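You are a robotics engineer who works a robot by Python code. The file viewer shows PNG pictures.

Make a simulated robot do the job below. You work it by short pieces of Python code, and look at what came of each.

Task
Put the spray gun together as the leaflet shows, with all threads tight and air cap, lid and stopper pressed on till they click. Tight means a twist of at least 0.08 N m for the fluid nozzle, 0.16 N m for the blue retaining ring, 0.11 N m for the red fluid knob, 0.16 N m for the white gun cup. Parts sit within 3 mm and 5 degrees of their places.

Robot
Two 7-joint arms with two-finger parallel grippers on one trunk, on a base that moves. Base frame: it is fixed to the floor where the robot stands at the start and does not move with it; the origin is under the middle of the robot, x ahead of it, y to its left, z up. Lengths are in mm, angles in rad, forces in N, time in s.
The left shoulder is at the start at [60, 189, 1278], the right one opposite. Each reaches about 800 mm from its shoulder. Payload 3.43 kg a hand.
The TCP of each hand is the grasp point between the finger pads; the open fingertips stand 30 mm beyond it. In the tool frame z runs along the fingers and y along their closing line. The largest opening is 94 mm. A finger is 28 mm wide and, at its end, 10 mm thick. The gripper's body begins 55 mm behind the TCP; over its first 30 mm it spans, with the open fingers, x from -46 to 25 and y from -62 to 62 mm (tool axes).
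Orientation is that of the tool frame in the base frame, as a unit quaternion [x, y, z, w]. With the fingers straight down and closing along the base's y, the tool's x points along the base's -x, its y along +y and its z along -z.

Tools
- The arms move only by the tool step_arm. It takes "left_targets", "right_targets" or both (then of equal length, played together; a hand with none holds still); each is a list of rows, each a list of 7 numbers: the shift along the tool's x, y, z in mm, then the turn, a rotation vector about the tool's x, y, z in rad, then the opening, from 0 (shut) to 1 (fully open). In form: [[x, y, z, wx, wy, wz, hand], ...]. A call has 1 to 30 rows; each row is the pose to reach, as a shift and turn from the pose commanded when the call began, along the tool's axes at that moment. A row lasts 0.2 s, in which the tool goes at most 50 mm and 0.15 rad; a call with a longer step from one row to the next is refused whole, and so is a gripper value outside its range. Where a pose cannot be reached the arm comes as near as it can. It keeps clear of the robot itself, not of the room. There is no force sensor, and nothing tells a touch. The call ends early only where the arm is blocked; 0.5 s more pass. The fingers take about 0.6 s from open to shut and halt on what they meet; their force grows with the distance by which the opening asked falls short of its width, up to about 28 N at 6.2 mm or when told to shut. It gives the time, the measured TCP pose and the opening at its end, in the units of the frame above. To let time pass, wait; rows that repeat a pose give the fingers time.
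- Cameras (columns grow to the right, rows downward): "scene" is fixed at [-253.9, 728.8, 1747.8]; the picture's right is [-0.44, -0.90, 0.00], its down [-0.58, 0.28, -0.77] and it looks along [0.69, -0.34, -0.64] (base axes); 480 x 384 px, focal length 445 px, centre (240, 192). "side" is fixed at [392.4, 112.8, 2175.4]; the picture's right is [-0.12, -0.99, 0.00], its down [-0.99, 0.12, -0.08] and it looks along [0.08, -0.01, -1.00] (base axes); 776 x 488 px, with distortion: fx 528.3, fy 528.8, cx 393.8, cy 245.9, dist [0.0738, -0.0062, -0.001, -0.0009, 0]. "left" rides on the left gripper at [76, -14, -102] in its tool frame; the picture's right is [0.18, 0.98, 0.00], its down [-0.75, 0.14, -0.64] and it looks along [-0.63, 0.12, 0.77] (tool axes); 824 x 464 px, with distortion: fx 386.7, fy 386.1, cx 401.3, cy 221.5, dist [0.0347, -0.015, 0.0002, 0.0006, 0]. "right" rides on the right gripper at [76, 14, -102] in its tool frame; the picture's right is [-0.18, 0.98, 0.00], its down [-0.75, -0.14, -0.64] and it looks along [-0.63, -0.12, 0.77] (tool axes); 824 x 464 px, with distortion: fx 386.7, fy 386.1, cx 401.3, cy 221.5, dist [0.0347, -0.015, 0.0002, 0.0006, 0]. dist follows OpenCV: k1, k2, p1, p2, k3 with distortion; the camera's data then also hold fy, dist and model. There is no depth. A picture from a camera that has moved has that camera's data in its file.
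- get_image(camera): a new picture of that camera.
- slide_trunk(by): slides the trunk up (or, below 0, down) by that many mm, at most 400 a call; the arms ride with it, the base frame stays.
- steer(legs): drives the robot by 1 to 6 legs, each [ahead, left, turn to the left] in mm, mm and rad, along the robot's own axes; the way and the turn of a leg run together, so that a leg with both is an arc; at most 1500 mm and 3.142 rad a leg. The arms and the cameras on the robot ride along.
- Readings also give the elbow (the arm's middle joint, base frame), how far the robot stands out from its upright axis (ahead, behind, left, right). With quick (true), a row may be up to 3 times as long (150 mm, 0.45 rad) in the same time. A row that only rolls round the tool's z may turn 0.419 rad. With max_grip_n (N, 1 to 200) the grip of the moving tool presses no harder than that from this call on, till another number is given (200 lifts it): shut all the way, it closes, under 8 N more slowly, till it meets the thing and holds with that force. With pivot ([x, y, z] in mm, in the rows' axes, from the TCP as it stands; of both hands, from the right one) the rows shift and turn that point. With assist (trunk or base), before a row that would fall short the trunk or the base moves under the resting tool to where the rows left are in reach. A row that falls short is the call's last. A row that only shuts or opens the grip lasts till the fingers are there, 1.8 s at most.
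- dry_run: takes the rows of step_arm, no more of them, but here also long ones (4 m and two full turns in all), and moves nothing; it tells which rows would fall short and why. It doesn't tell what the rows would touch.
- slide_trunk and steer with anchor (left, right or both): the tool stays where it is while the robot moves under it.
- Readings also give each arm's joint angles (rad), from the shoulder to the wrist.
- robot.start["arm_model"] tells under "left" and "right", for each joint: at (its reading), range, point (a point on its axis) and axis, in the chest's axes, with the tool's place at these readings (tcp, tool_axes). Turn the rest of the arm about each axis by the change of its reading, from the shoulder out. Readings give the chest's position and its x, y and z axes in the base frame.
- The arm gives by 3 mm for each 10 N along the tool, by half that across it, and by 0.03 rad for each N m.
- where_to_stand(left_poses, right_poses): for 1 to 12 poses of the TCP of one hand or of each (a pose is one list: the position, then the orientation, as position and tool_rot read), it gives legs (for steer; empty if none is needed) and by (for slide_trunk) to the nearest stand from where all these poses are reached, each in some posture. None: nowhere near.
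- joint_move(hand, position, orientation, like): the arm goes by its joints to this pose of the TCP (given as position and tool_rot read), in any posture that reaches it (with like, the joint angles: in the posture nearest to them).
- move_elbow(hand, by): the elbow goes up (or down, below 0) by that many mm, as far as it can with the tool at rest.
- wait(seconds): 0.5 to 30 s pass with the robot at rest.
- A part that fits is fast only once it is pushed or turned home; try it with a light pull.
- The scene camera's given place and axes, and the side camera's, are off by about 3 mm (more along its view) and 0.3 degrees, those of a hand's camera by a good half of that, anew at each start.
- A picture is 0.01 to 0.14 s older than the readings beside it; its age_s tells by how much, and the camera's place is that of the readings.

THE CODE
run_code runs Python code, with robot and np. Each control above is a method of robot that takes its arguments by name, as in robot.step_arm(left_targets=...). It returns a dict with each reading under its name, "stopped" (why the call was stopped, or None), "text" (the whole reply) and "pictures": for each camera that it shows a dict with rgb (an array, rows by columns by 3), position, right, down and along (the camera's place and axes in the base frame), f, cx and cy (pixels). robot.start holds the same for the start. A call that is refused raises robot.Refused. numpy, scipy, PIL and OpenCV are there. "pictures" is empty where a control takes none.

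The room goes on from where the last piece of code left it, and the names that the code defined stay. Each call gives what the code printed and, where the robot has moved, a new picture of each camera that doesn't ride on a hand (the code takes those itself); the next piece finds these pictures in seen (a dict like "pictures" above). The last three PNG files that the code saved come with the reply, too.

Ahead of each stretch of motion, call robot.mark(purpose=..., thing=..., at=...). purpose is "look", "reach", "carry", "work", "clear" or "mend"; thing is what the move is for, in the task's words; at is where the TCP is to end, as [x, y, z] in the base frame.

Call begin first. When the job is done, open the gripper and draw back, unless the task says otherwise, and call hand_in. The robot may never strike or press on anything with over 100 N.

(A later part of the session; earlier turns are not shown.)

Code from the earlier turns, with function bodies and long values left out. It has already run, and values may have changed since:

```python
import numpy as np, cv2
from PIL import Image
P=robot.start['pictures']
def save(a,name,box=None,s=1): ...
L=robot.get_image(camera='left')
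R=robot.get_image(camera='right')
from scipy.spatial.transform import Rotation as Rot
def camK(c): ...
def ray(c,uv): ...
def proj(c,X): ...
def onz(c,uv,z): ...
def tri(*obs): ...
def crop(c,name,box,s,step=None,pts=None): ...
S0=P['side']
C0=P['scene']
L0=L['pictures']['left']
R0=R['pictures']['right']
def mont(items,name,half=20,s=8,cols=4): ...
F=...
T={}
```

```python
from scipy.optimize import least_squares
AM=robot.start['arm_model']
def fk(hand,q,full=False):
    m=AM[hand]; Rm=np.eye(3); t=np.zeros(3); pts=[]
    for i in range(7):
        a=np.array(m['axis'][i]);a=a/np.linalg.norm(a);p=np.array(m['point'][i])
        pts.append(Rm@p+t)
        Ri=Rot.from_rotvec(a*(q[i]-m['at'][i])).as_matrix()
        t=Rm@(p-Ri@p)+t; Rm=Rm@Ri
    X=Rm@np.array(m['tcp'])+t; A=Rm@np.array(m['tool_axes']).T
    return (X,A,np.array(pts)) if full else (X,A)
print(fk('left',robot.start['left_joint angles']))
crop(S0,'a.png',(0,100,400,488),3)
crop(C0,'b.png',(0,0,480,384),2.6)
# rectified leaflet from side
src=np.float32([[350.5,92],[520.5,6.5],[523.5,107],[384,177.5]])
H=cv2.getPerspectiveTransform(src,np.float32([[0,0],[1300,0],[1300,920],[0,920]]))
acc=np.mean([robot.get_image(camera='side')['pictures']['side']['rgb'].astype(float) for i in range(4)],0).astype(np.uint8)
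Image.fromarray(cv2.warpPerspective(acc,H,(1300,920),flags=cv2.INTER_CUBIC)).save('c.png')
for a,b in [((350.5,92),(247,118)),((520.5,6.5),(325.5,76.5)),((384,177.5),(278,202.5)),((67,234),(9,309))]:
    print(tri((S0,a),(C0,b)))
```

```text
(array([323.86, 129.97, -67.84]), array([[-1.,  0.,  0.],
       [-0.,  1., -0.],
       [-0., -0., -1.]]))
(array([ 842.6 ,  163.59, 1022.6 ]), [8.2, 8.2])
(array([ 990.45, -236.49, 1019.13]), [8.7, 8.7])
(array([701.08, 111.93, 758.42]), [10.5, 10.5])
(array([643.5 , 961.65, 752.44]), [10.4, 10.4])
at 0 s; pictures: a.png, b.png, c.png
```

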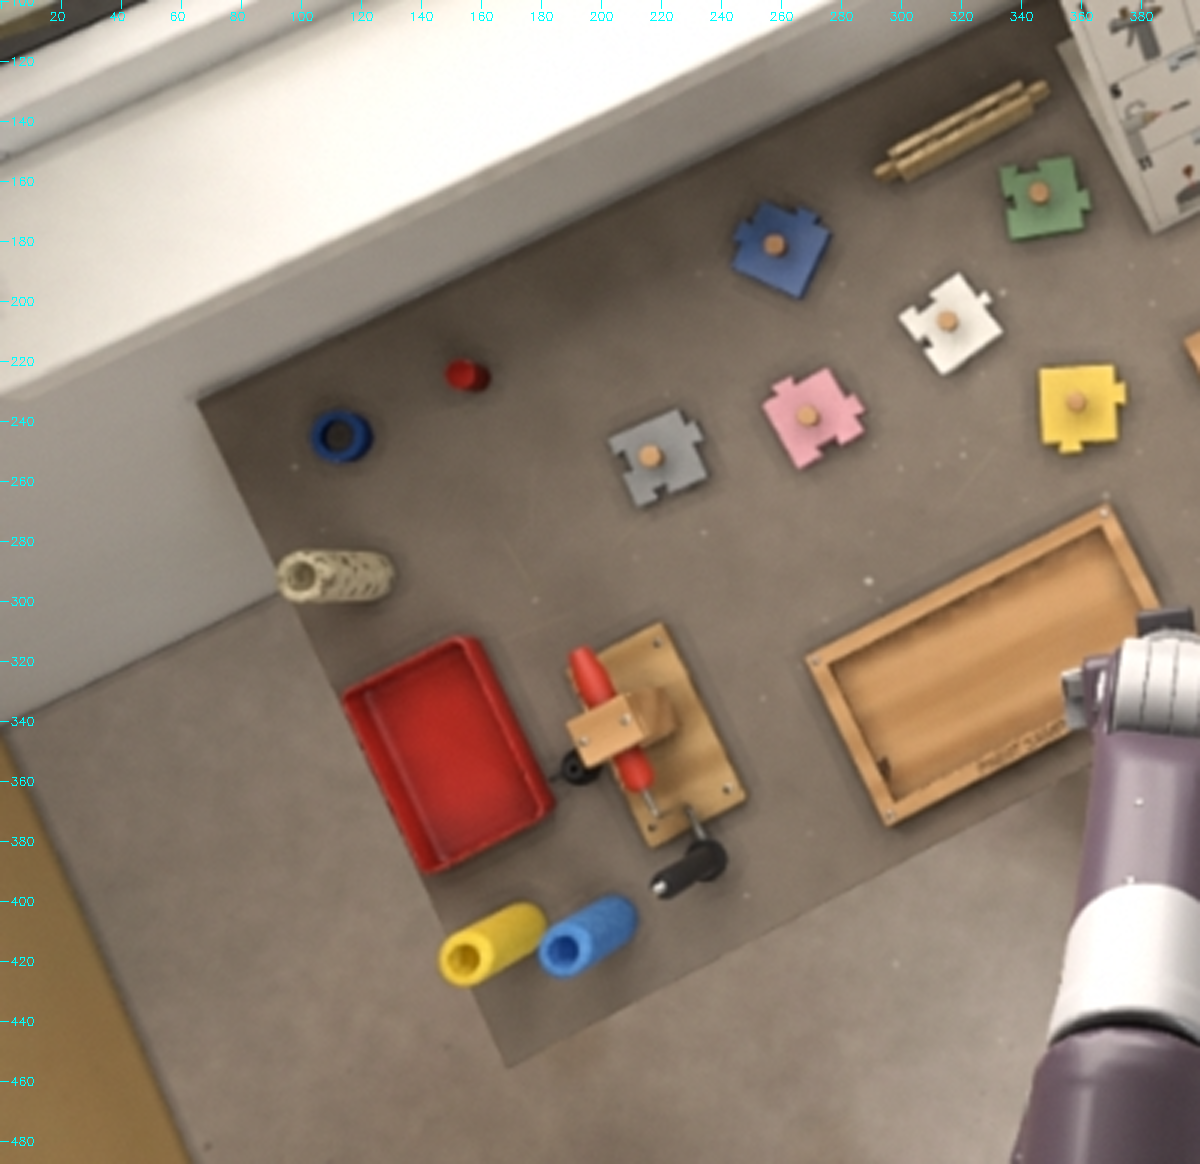

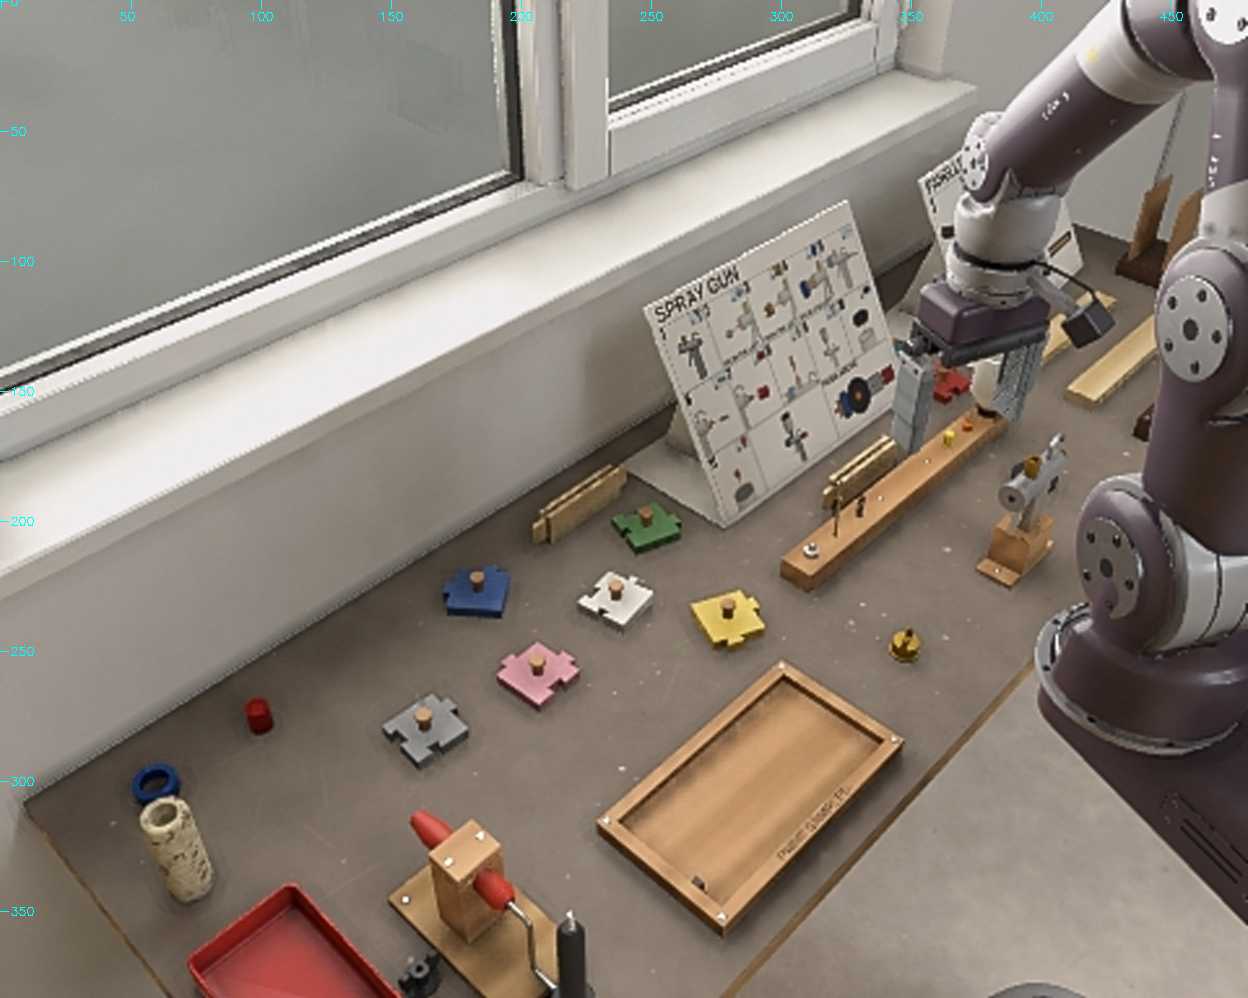

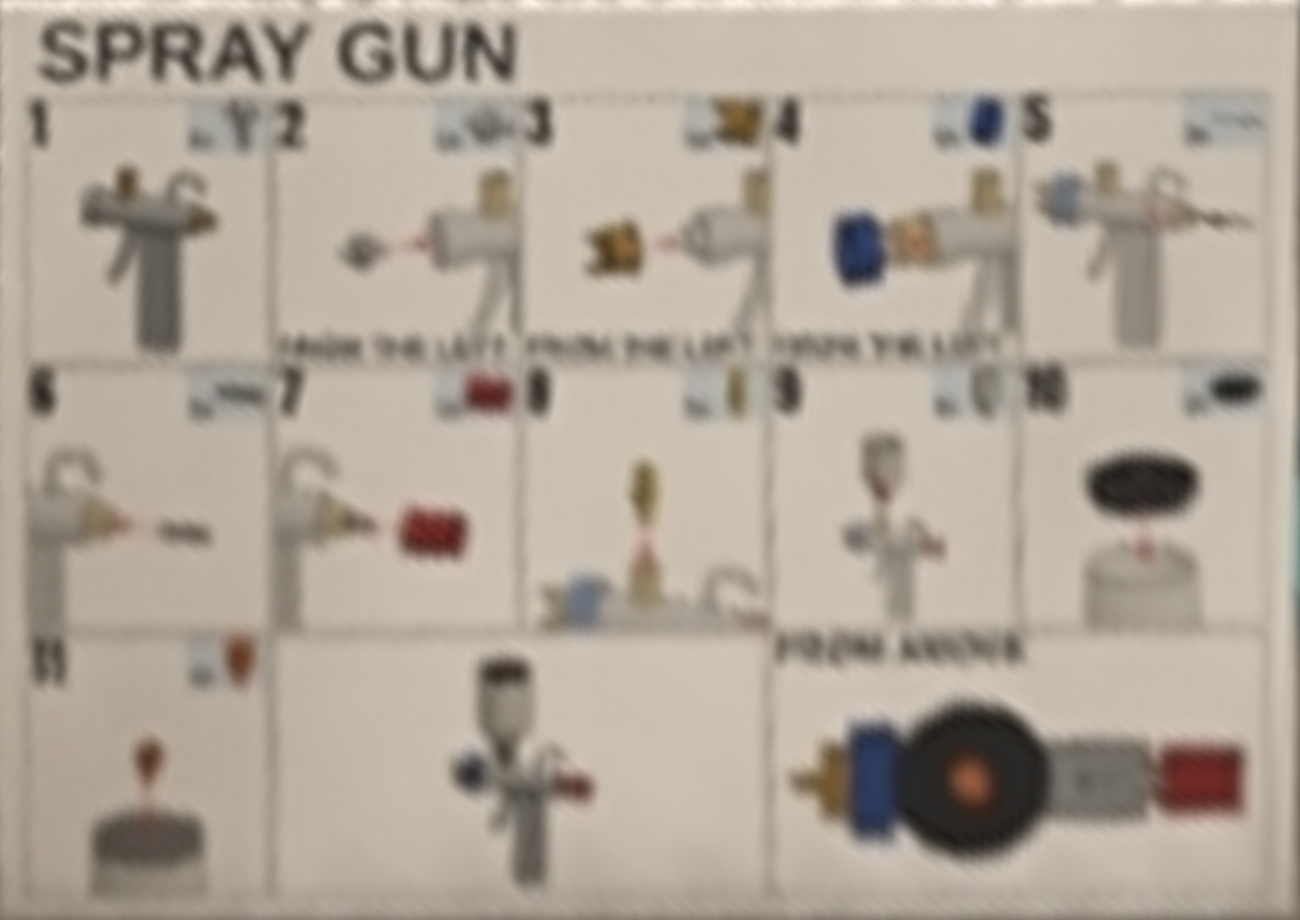

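```python
TH=np.radians(20.2); N=np.array([np.cos(TH),np.sin(TH),0]); U=np.array([-np.sin(TH),np.cos(TH),0]); Z=np.array([0,0,1.])
def nu(X): X=np.array(X,float); return np.array([X@N,X@U,X[2]])
def W(n,u,z): return n*N+u*U+z*Z
def frame(z,x):
    z=np.array(z,float);z/=np.linalg.norm(z);x=np.array(x,float);x=x-z*(x@z);x/=np.linalg.norm(x)
    return np.array([x,np.cross(z,x),z]).T
def pose7(p,A): return [float(v) for v in p]+[float(v) for v in Rot.from_matrix(A).as_quat()]
for k,v in T.items(): print(k,nu(v))
for name,uv in [('corner bl',(67,234)),('corner fl',(170,455)),('edge',(470,299.5)),('edge',(640,211)),('sponge',(124,292)),('yellow',(174,408)),('blue',(204,406))]: print(name,nu(onz(S0,uv,771)))
for uv in [(0,340),(65,488),(90,298)]: print('floor',nu(onz(S0,uv,0)))
print('sponge top',[nu(tri((S0,(100,291.5)),(C0,(63.5,313.5)))[0])])
print('frame top',[nu(tri((S0,(220,395)),(C0,(219.5,352)))[0])])
# sill edge
def plane(c,a,b):
    p,v1=ray(c,a);_,v2=ray(c,b);n=np.cross(v1,v2);return n/np.linalg.norm(n),p
n1,p1=plane(S0,(0,224),(280,100));n2,p2=plane(C0,(0,219),(375,33))
for uu in(0,600):
    print('sill',nu(np.linalg.solve(np.array([n1,n2,U]),[n1@p1,n2@p2,uu])))
ring=T['ring top'].copy();knob=T['knob top'].copy();ring[2]=803;knob[2]=806
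for lab,l,r in [('ring L vertical',[pose7(ring,frame(-Z,-N))],None),('knob R vertical',None,[pose7(knob,frame(-Z,-N))]),('both',[pose7(ring,frame(-Z,-N))],[pose7(knob,frame(-Z,-N))]),('both U',[pose7(ring,frame(-Z,U))],[pose7(knob,frame(-Z,U))]),
   ('tilt',[pose7(ring,frame(-Z+.8*(N*.85+U*.53),-N))],[pose7(knob,frame(-Z+.8*N,-N))])]:
    kw={}
    if l: kw['left_poses']=l
    if r: kw['right_poses']=r
    try: print(lab,robot.where_to_stand(**kw)['text'])
    except Exception as e: print(lab,e)
```

```text
inlet top [ 391.22 -318.15  945.68]
lid hole [ 450.02 -502.29  785.24]
stand screw [ 389.81 -303.04  781.12]
needle hole [ 560.9  -198.95  802.07]
needle collar top [ 561.35 -194.59  864.21]
stopper top [ 561.27 -508.3   812.22]
rack screw [ 561.7  -299.01  803.83]
aircap hole [ 404.59 -120.45  776.18]
nozzle [ 563.62 -150.93  802.17]
ring top [837.19 566.95 790.31]
knob top [837.05 449.58 800.49]
front face [ 397.32 -286.84  892.62]
cup top [ 562.63 -568.84  893.91]
spring top [ 561.31 -249.52  834.62]
filter top [ 572.83 -461.99  803.02]
needle top [ 577.71 -200.22  853.01]
paint spot [ 468.7  -310.24  752.15]
corner bl [920.93 662.29 771.  ]
corner fl [292.23 663.13 771.  ]
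edge [ 290.82 -196.22  771.  ]
edge [ 295.66 -702.89  771.  ]
sponge [718.88 597.98 771.  ]
yellow [392.64 607.66 771.  ]
blue [362.03 539.08 771.  ]
floor [ 933.07 1434.01    0.  ]
floor [ 304.64 1437.44    0.  ]
floor [ 928.25 1068.93    0.  ]
sponge top [array([729.66, 609.9 , 866.45])]
frame top [array([377.98, 443.73, 911.79])]
sill [ 863.77   -0.   1093.11]
sill [ 883.71  600.   1079.47]
ring L vertical legs: [[225.0, 300.0, 0.0]]
by: -100.0
knob R vertical legs: [[150.0, 600.0, 0.0], [0.0, 0.0, 0.524]]
by: -100.0
both legs: [[150.0, 600.0, 0.0], [0.0, 0.0, 0.262]]
by: -100.0
both U legs: [[150.0, 600.0, 0.0], [0.0, 0.0, 0.262]]
by: -100.0
tilt legs: [[150.0, 525.0, 0.0], [0.0, 0.0, 0.262]]
by: -100.0
at 0 s; pictures: scene, side
```

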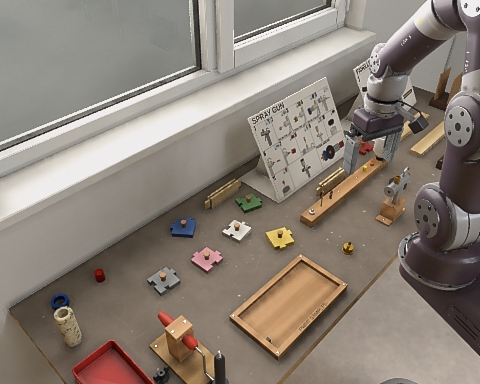

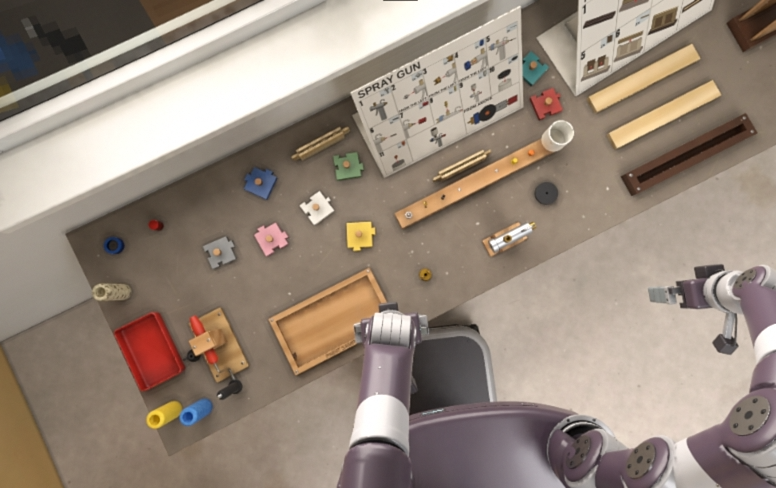

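```python
pts=[]
for n in (300,400,500):
    for u in range(-1500,700,50): pts.append(W(n,u,0))
pts=np.array(pts)
def vis(c,X):
    K,d,Rm,p=camK(c);Y=(X-p)@Rm.T;return X[(Y[:,2]>0)&(np.abs(Y[:,0]/Y[:,2])<1.2)&(np.abs(Y[:,1]/Y[:,2])<.8)]
crop(R0,'a.png',(0,0,640,330),2,pts=proj(R0,vis(R0,pts)))
print(nu(onz(R0,(101,289),771)))
print('puzzle',nu(onz(S0,(219,252),785)),'red tray',[nu(onz(S0,q,800)) for q in [(114,331),(157,311)]],'roller stand',nu(tri((S0,(208.5,340)),(C0,(184.7,321.5)))[0]))
print('tray',[nu(onz(S0,q,790)) for q in [(370,268),(268,319),(296,375)]])
print('dark rail',[nu(onz(S0,q,790)) for q in [(622,178),(632,196)]], 'plank',[nu(onz(S0,q,790)) for q in [(608,134),(617,148)]])
def ik(hand,X,A,q0,j3=None,w=1.0):
    lo,hi=np.array(AM[hand]['range']).T
    q0=np.clip(q0,lo+1e-3,hi-1e-3)
    def f(q):
        x,a=fk(hand,q)
        return np.r_[x-X,200*Rot.from_matrix(a@A.T).as_rotvec(),0.05*w*(q-q0)]
    r=least_squares(f,q0,bounds=(lo,hi)); return r.x,np.linalg.norm(r.fun[:6])
def tochest(stand,X,A):
    n,u,h,dz=stand; Rz=Rot.from_euler('z',TH+h).as_matrix()
    return Rz.T@(np.array(X)-W(n,u,1277+dz)),Rz.T@A
def tilt(t,az,top=False):
    d=N*np.cos(az)+U*np.sin(az); z=d*np.sin(t)-Z*np.cos(t); x=d*np.cos(t)+Z*np.sin(t)
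    return frame(z,x if top else -x)
qL=np.array(robot.start['left_joint angles']);qR=np.array(robot.start['right_joint angles'])
rad=np.radians
for stand in [(140,340,0.05,-170),(160,360,0.1,-170),(160,400,0.1,-170),(140,400,0.1,-200)]:
  print(stand)
  for t in (30,35,40,45):
    A=tilt(rad(t),rad(32)); X=W(837,567,780)-A[:,2]*20
    q,e=ik('left',*tochest(stand,X,A),np.array([0,1.2,.3,.5,0,.5,0])); 
    A=tilt(rad(t),rad(20)); X=W(837,450,785)-A[:,2]*20
    q2,e2=ik('right',*tochest(stand,X,A),np.array([0,1.2,.3,.5,0,.5,0])); print(t,q,round(e,1),q2,round(e2,1))
```

```text
[  293.35 -1264.41   771.  ]
puzzle [700.38 334.1  785.  ] red tray [array([634.22, 646.87, 800.  ]), array([631.35, 532.6 , 800.  ])] roller stand [507.31 429.65 870.47]
tray [array([483.69,   1.45, 790.  ]), array([485.62, 295.55, 790.  ]), array([325.01, 293.3 , 790.  ])]
dark rail [array([ 394.61, -694.77,  790.  ]), array([ 341.09, -694.69,  790.  ])] plank [array([ 514.35, -718.37,  790.  ]), array([ 470.67, -721.27,  790.  ])]
(140, 340, 0.05, -170)
30 [-0.1   1.31  0.48  0.29 -0.48  0.67  0.92] 0.0 [-0.41  1.79 -0.22  0.34 -0.08  0.7   0.15] 1.8
35 [-0.11  1.26  0.7   0.11 -0.59  0.64  1.02] 0.0 [-0.41  1.49  0.21  0.38 -0.14  0.47  0.21] 0.0
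40 [-0.13  1.23  0.82  0.03 -0.75  0.6   1.17] 0.0 [-0.41  1.37  0.41  0.36 -0.23  0.32  0.31] 0.0
45 [-0.15  1.21  0.89  0.03 -0.97  0.55  1.39] 0.0 [-0.42  1.31  0.64  0.17 -0.33  0.25  0.41] 0.0
(160, 360, 0.1, -170)
30 [-0.19  1.24  0.59  0.29 -0.51  0.66  1.  ] 0.0 [-0.34  1.25  0.41  0.54 -0.11  0.43  0.18] 0.0
35 [-0.21  1.21  0.8   0.08 -0.62  0.65  1.09] 0.0 [-0.34  1.16  0.55  0.54 -0.19  0.28  0.26] 0.0
40 [-0.22  1.18  0.9   0.03 -0.79  0.61  1.25] 0.0 [-0.35  1.09  0.79  0.36 -0.3   0.21  0.37] 0.0
45 [-0.24  1.16  0.96  0.03 -1.    0.57  1.46] 0.0 [-0.35  1.21  0.3   0.99  0.47 -0.15 -0.4 ] 0.0
(160, 400, 0.1, -170)
30 [-0.26  1.28  0.55  0.26 -0.53  0.71  1.06] 0.0 [-0.27  1.15  0.49  0.64 -0.03  0.35  0.05] 0.0
35 [-0.28  1.25  0.74  0.07 -0.64  0.71  1.15] 0.0 [-0.27  1.08  0.58  0.68 -0.07  0.19  0.09] 0.0
40 [-0.3   1.22  0.84  0.03 -0.8   0.67  1.31] 0.0 [-0.27  1.01  0.78  0.56 -0.16  0.09  0.18] 0.0
45 [-0.32  1.2   0.9   0.03 -0.99  0.64  1.49] 0.0 [-0.27  1.03  0.65  0.79  0.14 -0.12 -0.12] 0.0
(140, 400, 0.1, -200)
30 [-0.25  1.36  0.34  0.3  -0.48  0.79  0.99] 0.0 [-0.26  1.18  0.4   0.58 -0.01  0.45  0.02] 0.0
35 [-0.27  1.29  0.55  0.16 -0.6   0.75  1.1 ] 0.0 [-0.26  1.1   0.5   0.64 -0.02  0.29  0.02] 0.0
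40 [-0.29  1.26  0.71  0.03 -0.72  0.73  1.2 ] 0.0 [-0.26  1.04  0.59  0.68 -0.04  0.13  0.05] 0.0
45 [-0.31  1.22  0.79  0.03 -0.89  0.68  1.37] 0.0 [-0.26  0.97  0.82  0.52 -0.13  0.05  0.14] 0.0
at 0 s; pictures: a.png
```

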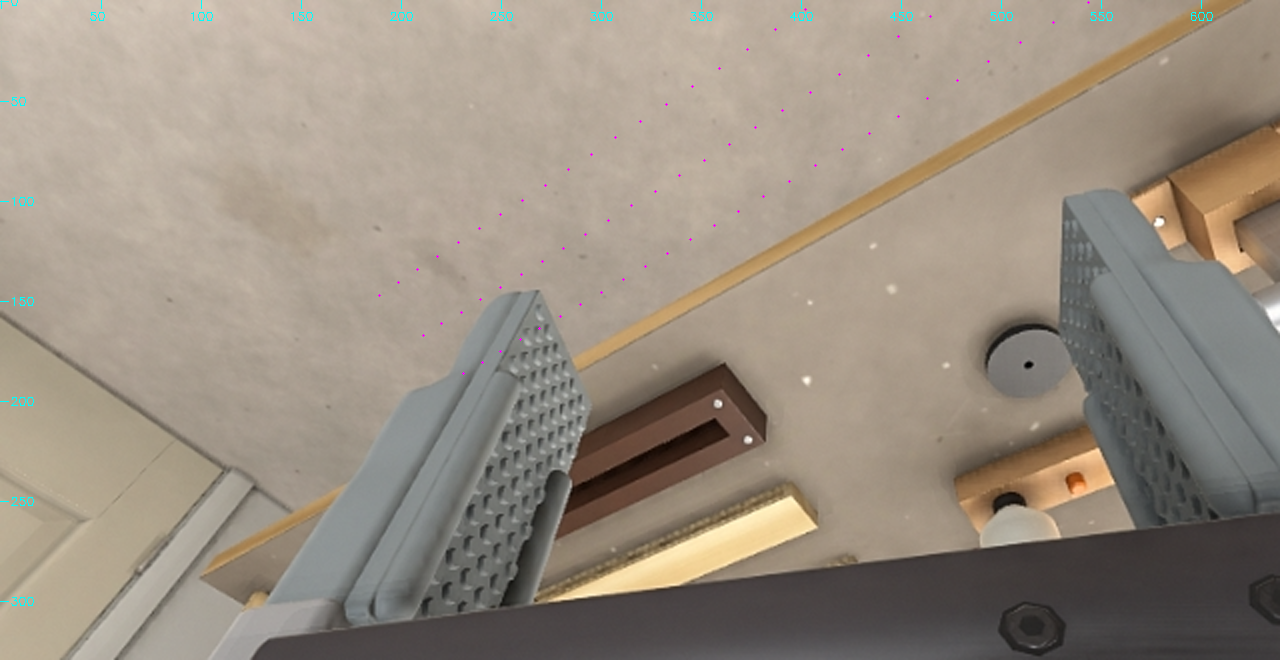

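```python
ST=dict(robot.start); LOG=[]
def upd(r,pr=True):
    global ST
    ST={k:v for k,v in r.items() if k!='pictures'}; LOG.append(ST)
    if pr:
        print('t',ST['time'],'stopped',ST['stopped'])
        for h in('left','right'): print(' ',h,nu(ST[h+'_position']),'w',ST[h+'_grip_width'],'q',np.array(ST[h+'_joint angles']))
    return r
def cur(h): return np.array(ST[h+'_position'],float),Rot.from_quat(ST[h+'_tool_rot']).as_matrix()
def leg(n,u,h):
    x,y,a=ST['robot x, y, heading']; t=W(n,u,0)[:2]-[x,y]; da=TH+h-a
    d=np.array([[np.cos(a),np.sin(a)],[-np.sin(a),np.cos(a)]])@t
    if abs(da)>1e-4:
        V=np.array([[np.sin(da),-(1-np.cos(da))],[1-np.cos(da),np.sin(da)]])/da; d=np.linalg.solve(V,d)
    return [float(d[0]),float(d[1]),float(da)]
OPEN={'left':1.0,'right':1.0}
def path(h,wps,v=42,w=0.13,ease=True,start=None,n=None):
    """wps: list of (pos,A,open or None) -> list of world poses, one per row"""
    p0,A0=start or cur(h); Ps=[p0];As=[A0];Os=[OPEN[h]];Ss=[0.]
    for wp in wps:
        p=np.array(wp[0],float);A=wp[1] if wp[1] is not None else As[-1];o=wp[2] if len(wp)>2 and wp[2] is not None else Os[-1]
        vv=wp[3] if len(wp)>3 else v
        c=max(np.linalg.norm(p-Ps[-1])/vv,Rot.from_matrix(As[-1].T@A).magnitude()/w,1e-3)
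        Ps.append(p);As.append(A);Os.append(o);Ss.append(Ss[-1]+c)
    def at(s):
        s=min(max(s,0),Ss[-1]);i=min(np.searchsorted(Ss,s,side='right')-1,len(Ss)-2);f=(s-Ss[i])/(Ss[i+1]-Ss[i])
        return Ps[i]+f*(Ps[i+1]-Ps[i]),As[i]@Rot.from_rotvec(f*Rot.from_matrix(As[i].T@As[i+1]).as_rotvec()).as_matrix(),Os[i]+f*(Os[i+1]-Os[i])
    S=Ss[-1]; m=n or int(np.ceil(S+(1 if ease and S>1.5 else 0)))
    wt=np.ones(m)
    if ease and m>=3: wt[0]=wt[-1]=.5
    ss=np.cumsum(wt)/wt.sum()*S; out=[]
    for s in ss:
        r=min(.6,s,S-s); q=[at(s+k*r) for k in(-1,0,1)]
        out.append((np.mean([a[0] for a in q],0),Rot.from_matrix([a[1] for a in q]).mean().as_matrix(),q[1][2]))
    return out
def torows(h,poses,start=None):
    p0,A0=start or cur(h)
    return [[float(x) for x in np.r_[A0.T@(p-p0),Rot.from_matrix(A0.T@A).as_rotvec(),np.clip(o,0,1)]] for p,A,o in poses]
def send(left=None,right=None,dry=False,pr=True,**kw):
    d={h:list(r) for h,r in(('left',left),('right',right)) if r is not None}
    m=max(len(r) for r in d.values())
    for r in d.values(): r+= [r[-1]]*(m-len(r))
    a={h+'_targets':r for h,r in d.items()}
    if dry:
        r=robot.dry_run(**a); print(m,'rows:',r['text']); return r
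    r=robot.step_arm(**a,**kw)
    for h in d: OPEN[h]=d[h][-1][6]
    upd(r,pr)
    if r['stopped']: print(r['text'])
    return r
def go(left=None,right=None,dry=False,v=42,w=.13,**kw):
    return send(torows('left',path('left',left,v,w)) if left else None,torows('right',path('right',right,v,w)) if right else None,dry,**kw)
PICS=[]
def pic(cam,n=1):
    cs=[robot.get_image(camera=cam)['pictures'][cam] for i in range(n)]
    c=dict(cs[-1]); c['rgb']=np.mean([a['rgb'].astype(float) for a in cs],0).round().astype(np.uint8); c['cam']=cam;c['st']=ST;c['id']=len(PICS);PICS.append(c);return c
def mark(p,t,at): robot.mark(purpose=p,thing=t,at=[round(float(x),1) for x in at])
l=leg(140,365,0.07);print(l)
mark('reach','red fluid knob',W(830,446,808))
r=upd(robot.steer(legs=[l])); print(r['text'])
L1=pic('left');R1=pic('right')
save(L1['rgb'],'l.png',s=1.5);save(R1['rgb'],'r.png',s=1.5)
```

```text
[87.27541550431015, 381.30700889551923, 0.41855650890285456]
t 3.0 stopped None
  left [ 457.24  512.65 1208.5 ] w 94.0 q [-0.22  0.05  0.07  2.27  0.    0.74  0.22]
  right [ 491.98  -45.69 1157.2 ] w 94.0 q [ 0.74  0.3   0.24  1.91  0.    0.69 -0.74]
time: 3.0
left_position: [252.1, 639.0, 1208.5]
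left_tool_rot: [-0.207, 0.978, 0.0, -0.001]
left_grip_width: 94.0
left_joint angles: [-0.222, 0.054, 0.072, 2.272, 0.0, 0.745, 0.222]
left_elbow: [46.4, 599.7, 1589.6]
right_position: [477.5, 127.0, 1157.2]
right_tool_rot: [-0.206, 0.978, -0.001, 0.0]
right_grip_width: 94.0
right_joint angles: [0.744, 0.298, 0.236, 1.913, 0.0, 0.693, -0.745]
right_elbow: [286.4, 190.7, 1549.3]
trunk travel left (down, up): [-850.0, 140.0]
robot x, y, heading: [7.1, 388.8, 0.413]
stands out: [379.0, 240.0, 267.0, 493.0]
chest position: [8.7, 389.4, 1276.5]
chest axes: [[0.9146, 0.4043, -0.0011], [-0.4043, 0.9146, -0.0001], [0.0009, 0.0005, 1.0]]
at 3 s; pictures: scene, side, l.png, r.png
```

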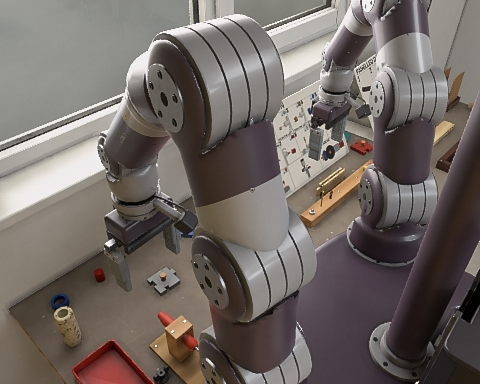

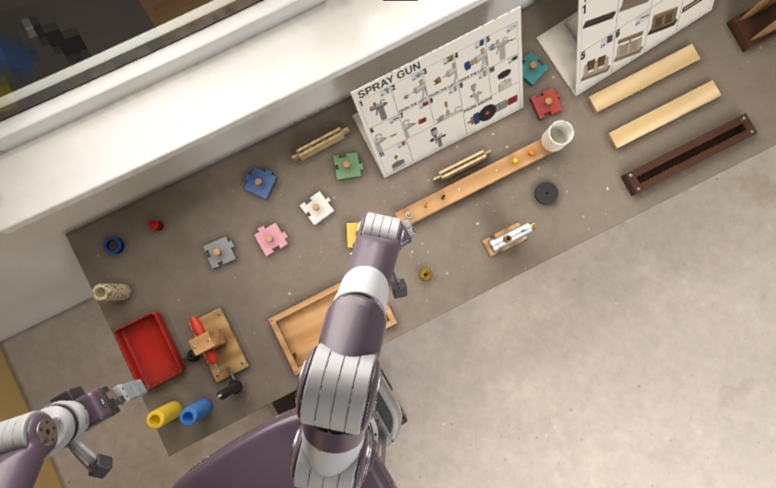

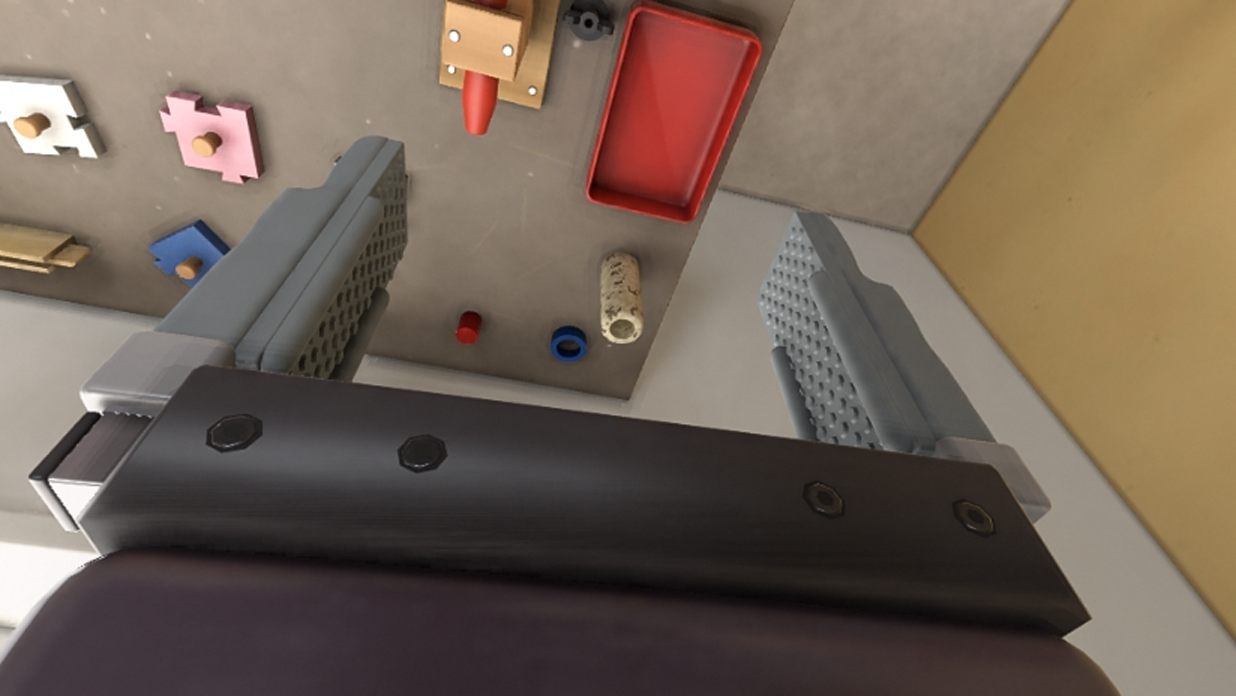

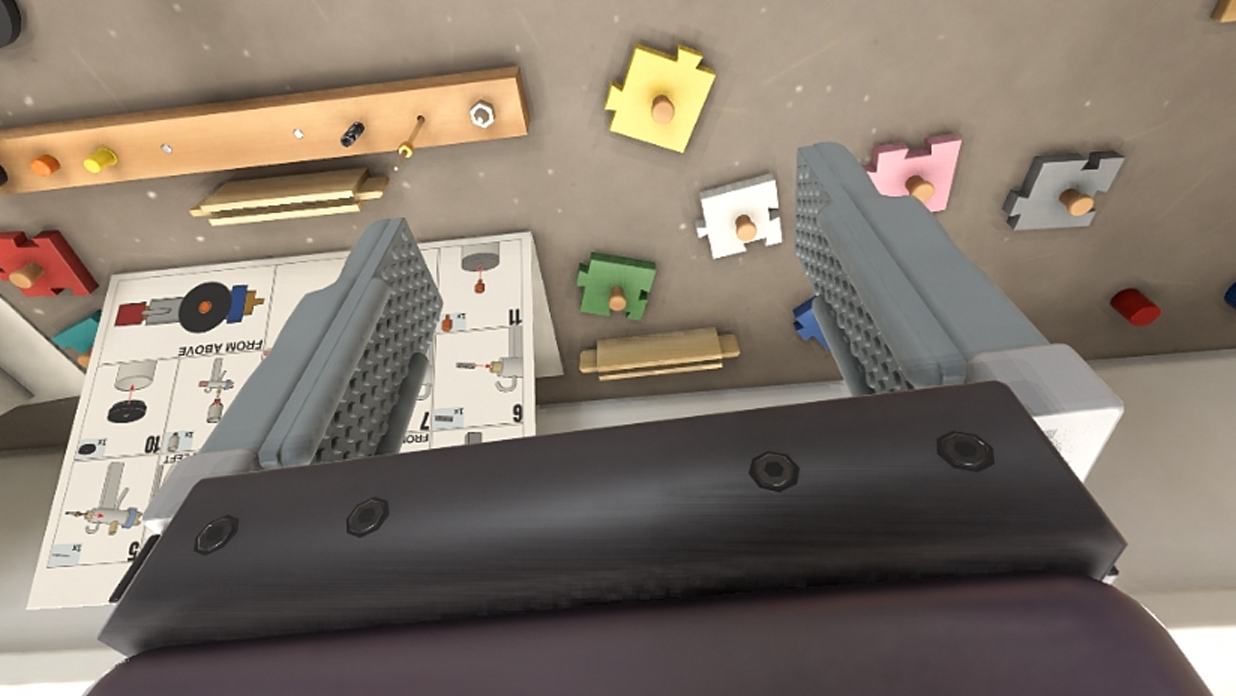

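```python
mont([(L1,(312,218)),(L1,(379,229)),(L1,(415,215)),(L1,(415,180)),(R1,(757,204)),(R1,(321,76)),(R1,(272,95)),(R1,(235,90)),(R1,(66,106)),(R1,(30,110)),(R1,(199,89)),(R1,(111,99))],'a.png')
R1=pic('right',4)
Image.fromarray(cv2.resize(R1['rgb'][150:410,10:370][::-1,::-1],None,fx=3.6,fy=3.6,interpolation=cv2.INTER_CUBIC)).save('b.png')
for c in (L0,L1,R0,R1):
    h='left' if c in (L0,L1) else 'right' if False else None
    break
```

```text
at 3 s; pictures: a.png, b.png
```

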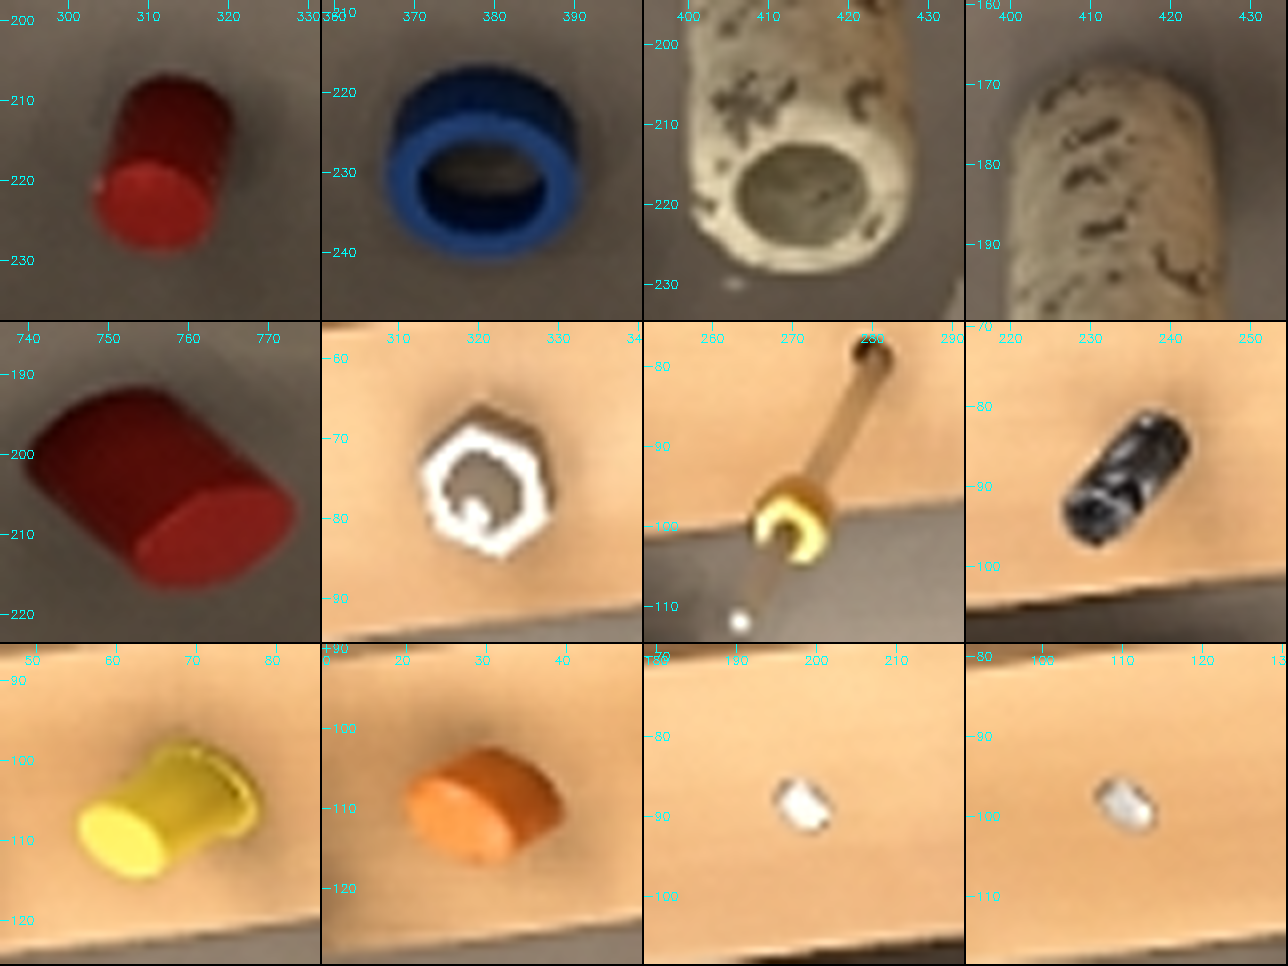

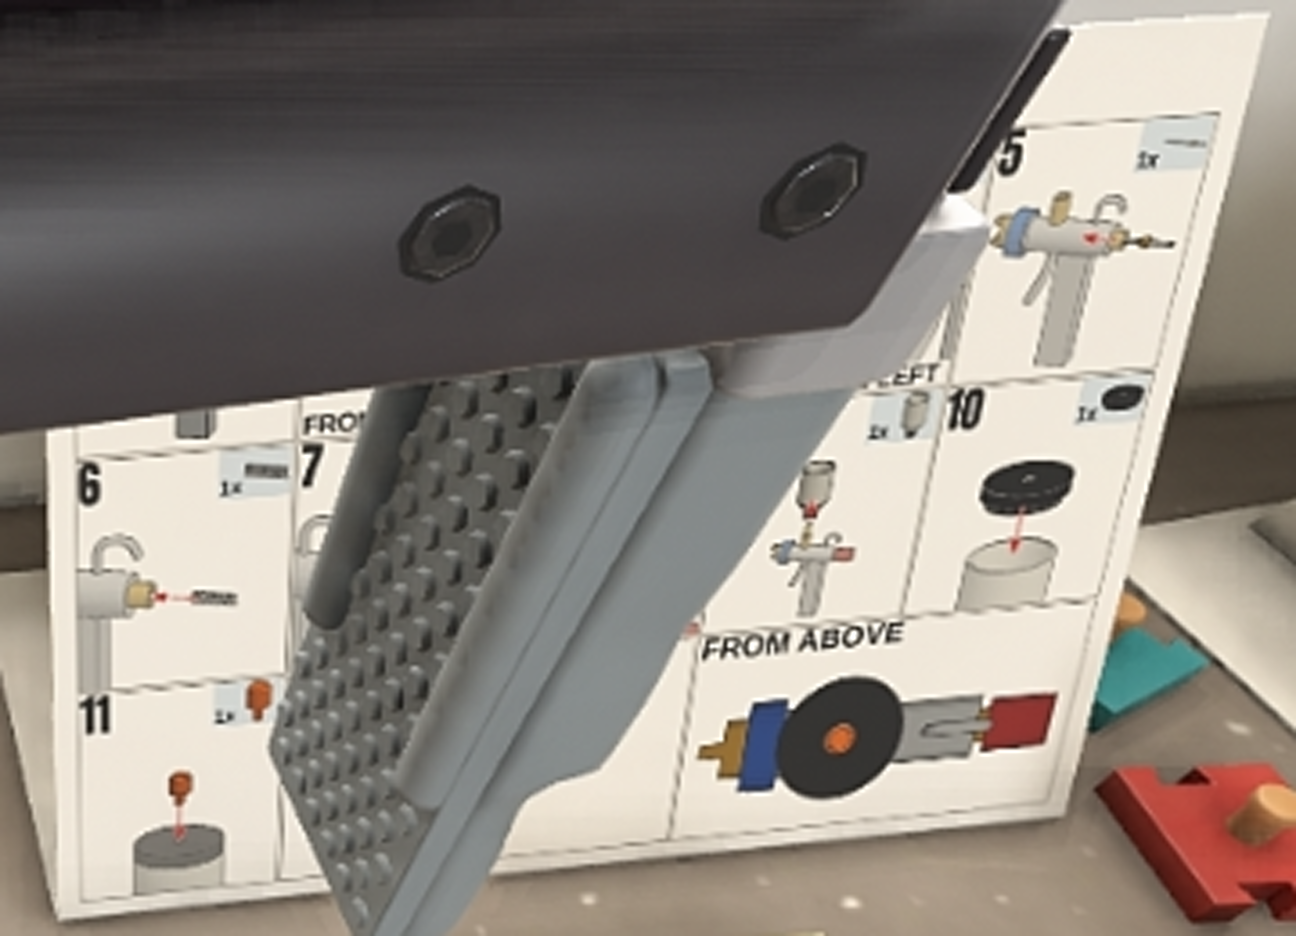

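```python
F['knob top']+=[(L1,(310.8,223.3)),(R1,(763.3,210.2))]
F['ring top']+=[(L1,(378.5,231.8))]
F['sponge top']=[(S0,(100,291.5)),(L1,(414,218.7))]
F['needle hole']+=[(R1,(280.2,78.8))]
F['needle collar top']+=[(R1,(266.8,100.3))]
F['needle top']=[(L0,(280.3,202.8)),(R1,(260.4,111.9))]
F['spring top']+=[(R1,(231,93.3))]
F['filter top']=[(S0,(514.8,159.6)),(R1,(60.8,110))]
F['stopper top']+=[(R1,(26.8,111.3))]
F['rack screw']+=[(R1,(198.3,88.5))]
F['rack screw2']=[(S0,(495.8,170)),(R1,(110.5,98.4))]
F['nozzle']+=[(R1,(320.8,76.4))]
for k,v in F.items():
    X,e=tri(*v);T[k]=X;print(k,nu(X),e)
def grip_tilt(c,t,az,ztab=771,clear=4,ahead=4):
    A=tilt(t,az);d=N*np.cos(az)+U*np.sin(az)
    corner=np.array([c[0],c[1],ztab+clear])-d*ahead
    return corner-14*A[:,0]-30*A[:,2],A
for dz in (-130,-170):
  for t in(30,35):
    pk,Ak=grip_tilt(T['knob top'],rad(t),rad(20),clear=7);pr_,Ar=grip_tilt(T['ring top'],rad(t),rad(38))
    print(dz,t)
    go(right=[(pk-Ak[:,2]*70-Z*dz,Ak),(pk-Z*dz,Ak)],dry=True)
    go(left=[(pr_-Ar[:,2]*70-Z*dz,Ar),(pr_-Z*dz,Ar)],dry=True)
```

```text
inlet top [ 391.22 -318.15  945.68] [1.8, 2.3, 1.4]
lid hole [ 450.02 -502.29  785.24] [2.0, 2.1, 1.5]
stand screw [ 389.81 -303.04  781.12] [1.0, 1.0]
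needle hole [ 560.97 -198.94  802.04] [1.8, 2.5, 1.5, 0.1]
needle collar top [ 560.51 -195.67  865.52] [2.7, 1.2, 1.9]
stopper top [ 560.86 -508.26  812.84] [1.7, 2.9, 1.8, 0.8]
rack screw [ 561.41 -298.88  803.49] [1.2, 0.6, 0.8]
aircap hole [ 404.59 -120.45  776.18] [0.4, 0.4]
nozzle [ 563.71 -150.9   802.17] [0.6, 0.5, 0.2]
ring top [837.69 567.5  790.01] [1.6, 1.4, 0.7]
knob top [836.96 449.09 802.19] [1.1, 1.8, 0.3, 1.3]
front face [ 397.32 -286.84  892.62] [5.7, 5.6, 10.8]
cup top [ 562.63 -568.84  893.91] [0.8, 0.8]
spring top [ 561.35 -248.97  833.42] [1.7, 0.7, 1.4]
filter top [ 562.1  -461.16  819.54] [0.5, 0.5]
needle top [ 566.06 -199.81  882.08] [1.9, 1.9]
paint spot [ 468.7  -310.24  752.15] [6.1, 5.0, 10.5]
sponge top [721.43 598.68 880.58] [1.0, 1.0]
rack screw2 [ 562.19 -410.47  800.09] [1.0, 1.0]
-130 30
17 rows: every row is in reach
13 rows: every row is in reach
-130 35
17 rows: every row is in reach
13 rows: every row is in reach
-170 30
17 rows: every row is in reach
12 rows: every row is in reach
-170 35
17 rows: every row is in reach
12 rows: every row is in reach
at 3 s; pictures: scene, side
```

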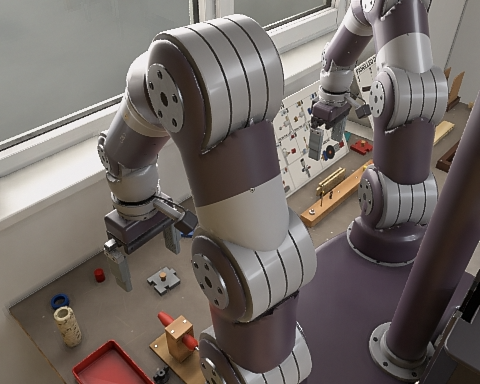

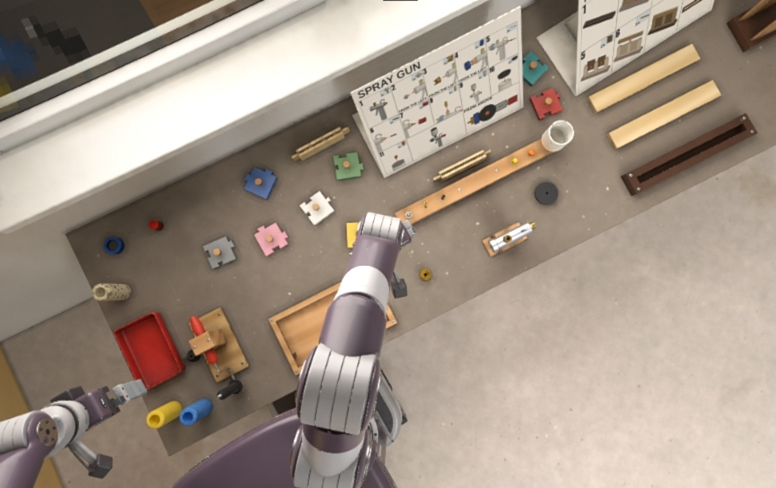

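```python
pk,Ak=grip_tilt(T['knob top'],rad(33),rad(20),clear=7)
mark('reach','red fluid knob',pk)
upd(robot.slide_trunk(by=-140))
go(right=[(pk-Ak[:,2]*100,Ak,.55),(pk-Ak[:,2]*60,Ak,.55)])
R2=pic('right',2); save(R2['rgb'],'r.png',s=1.5)
print(proj(R2,T['knob top']))
```

```text
t 5.2 stopped None
  left [ 456.08  512.11 1070.  ] w 94.0 q [-0.22  0.05  0.07  2.27  0.    0.75  0.22]
  right [ 491.38  -47.92 1018.2 ] w 94.0 q [ 0.74  0.3   0.24  1.91  0.    0.69 -0.74]
t 9.6 stopped None
  left [ 456.72  514.12 1068.1 ] w 94.0 q [-0.22  0.05  0.07  2.27 -0.    0.75  0.22]
  right [796.99 436.34 861.6 ] w 51.3 q [-0.36  1.21  0.1   1.04 -0.18  0.22  0.25]
[[398.15 117.32]]
at 10 s; pictures: scene, side, r.png
```

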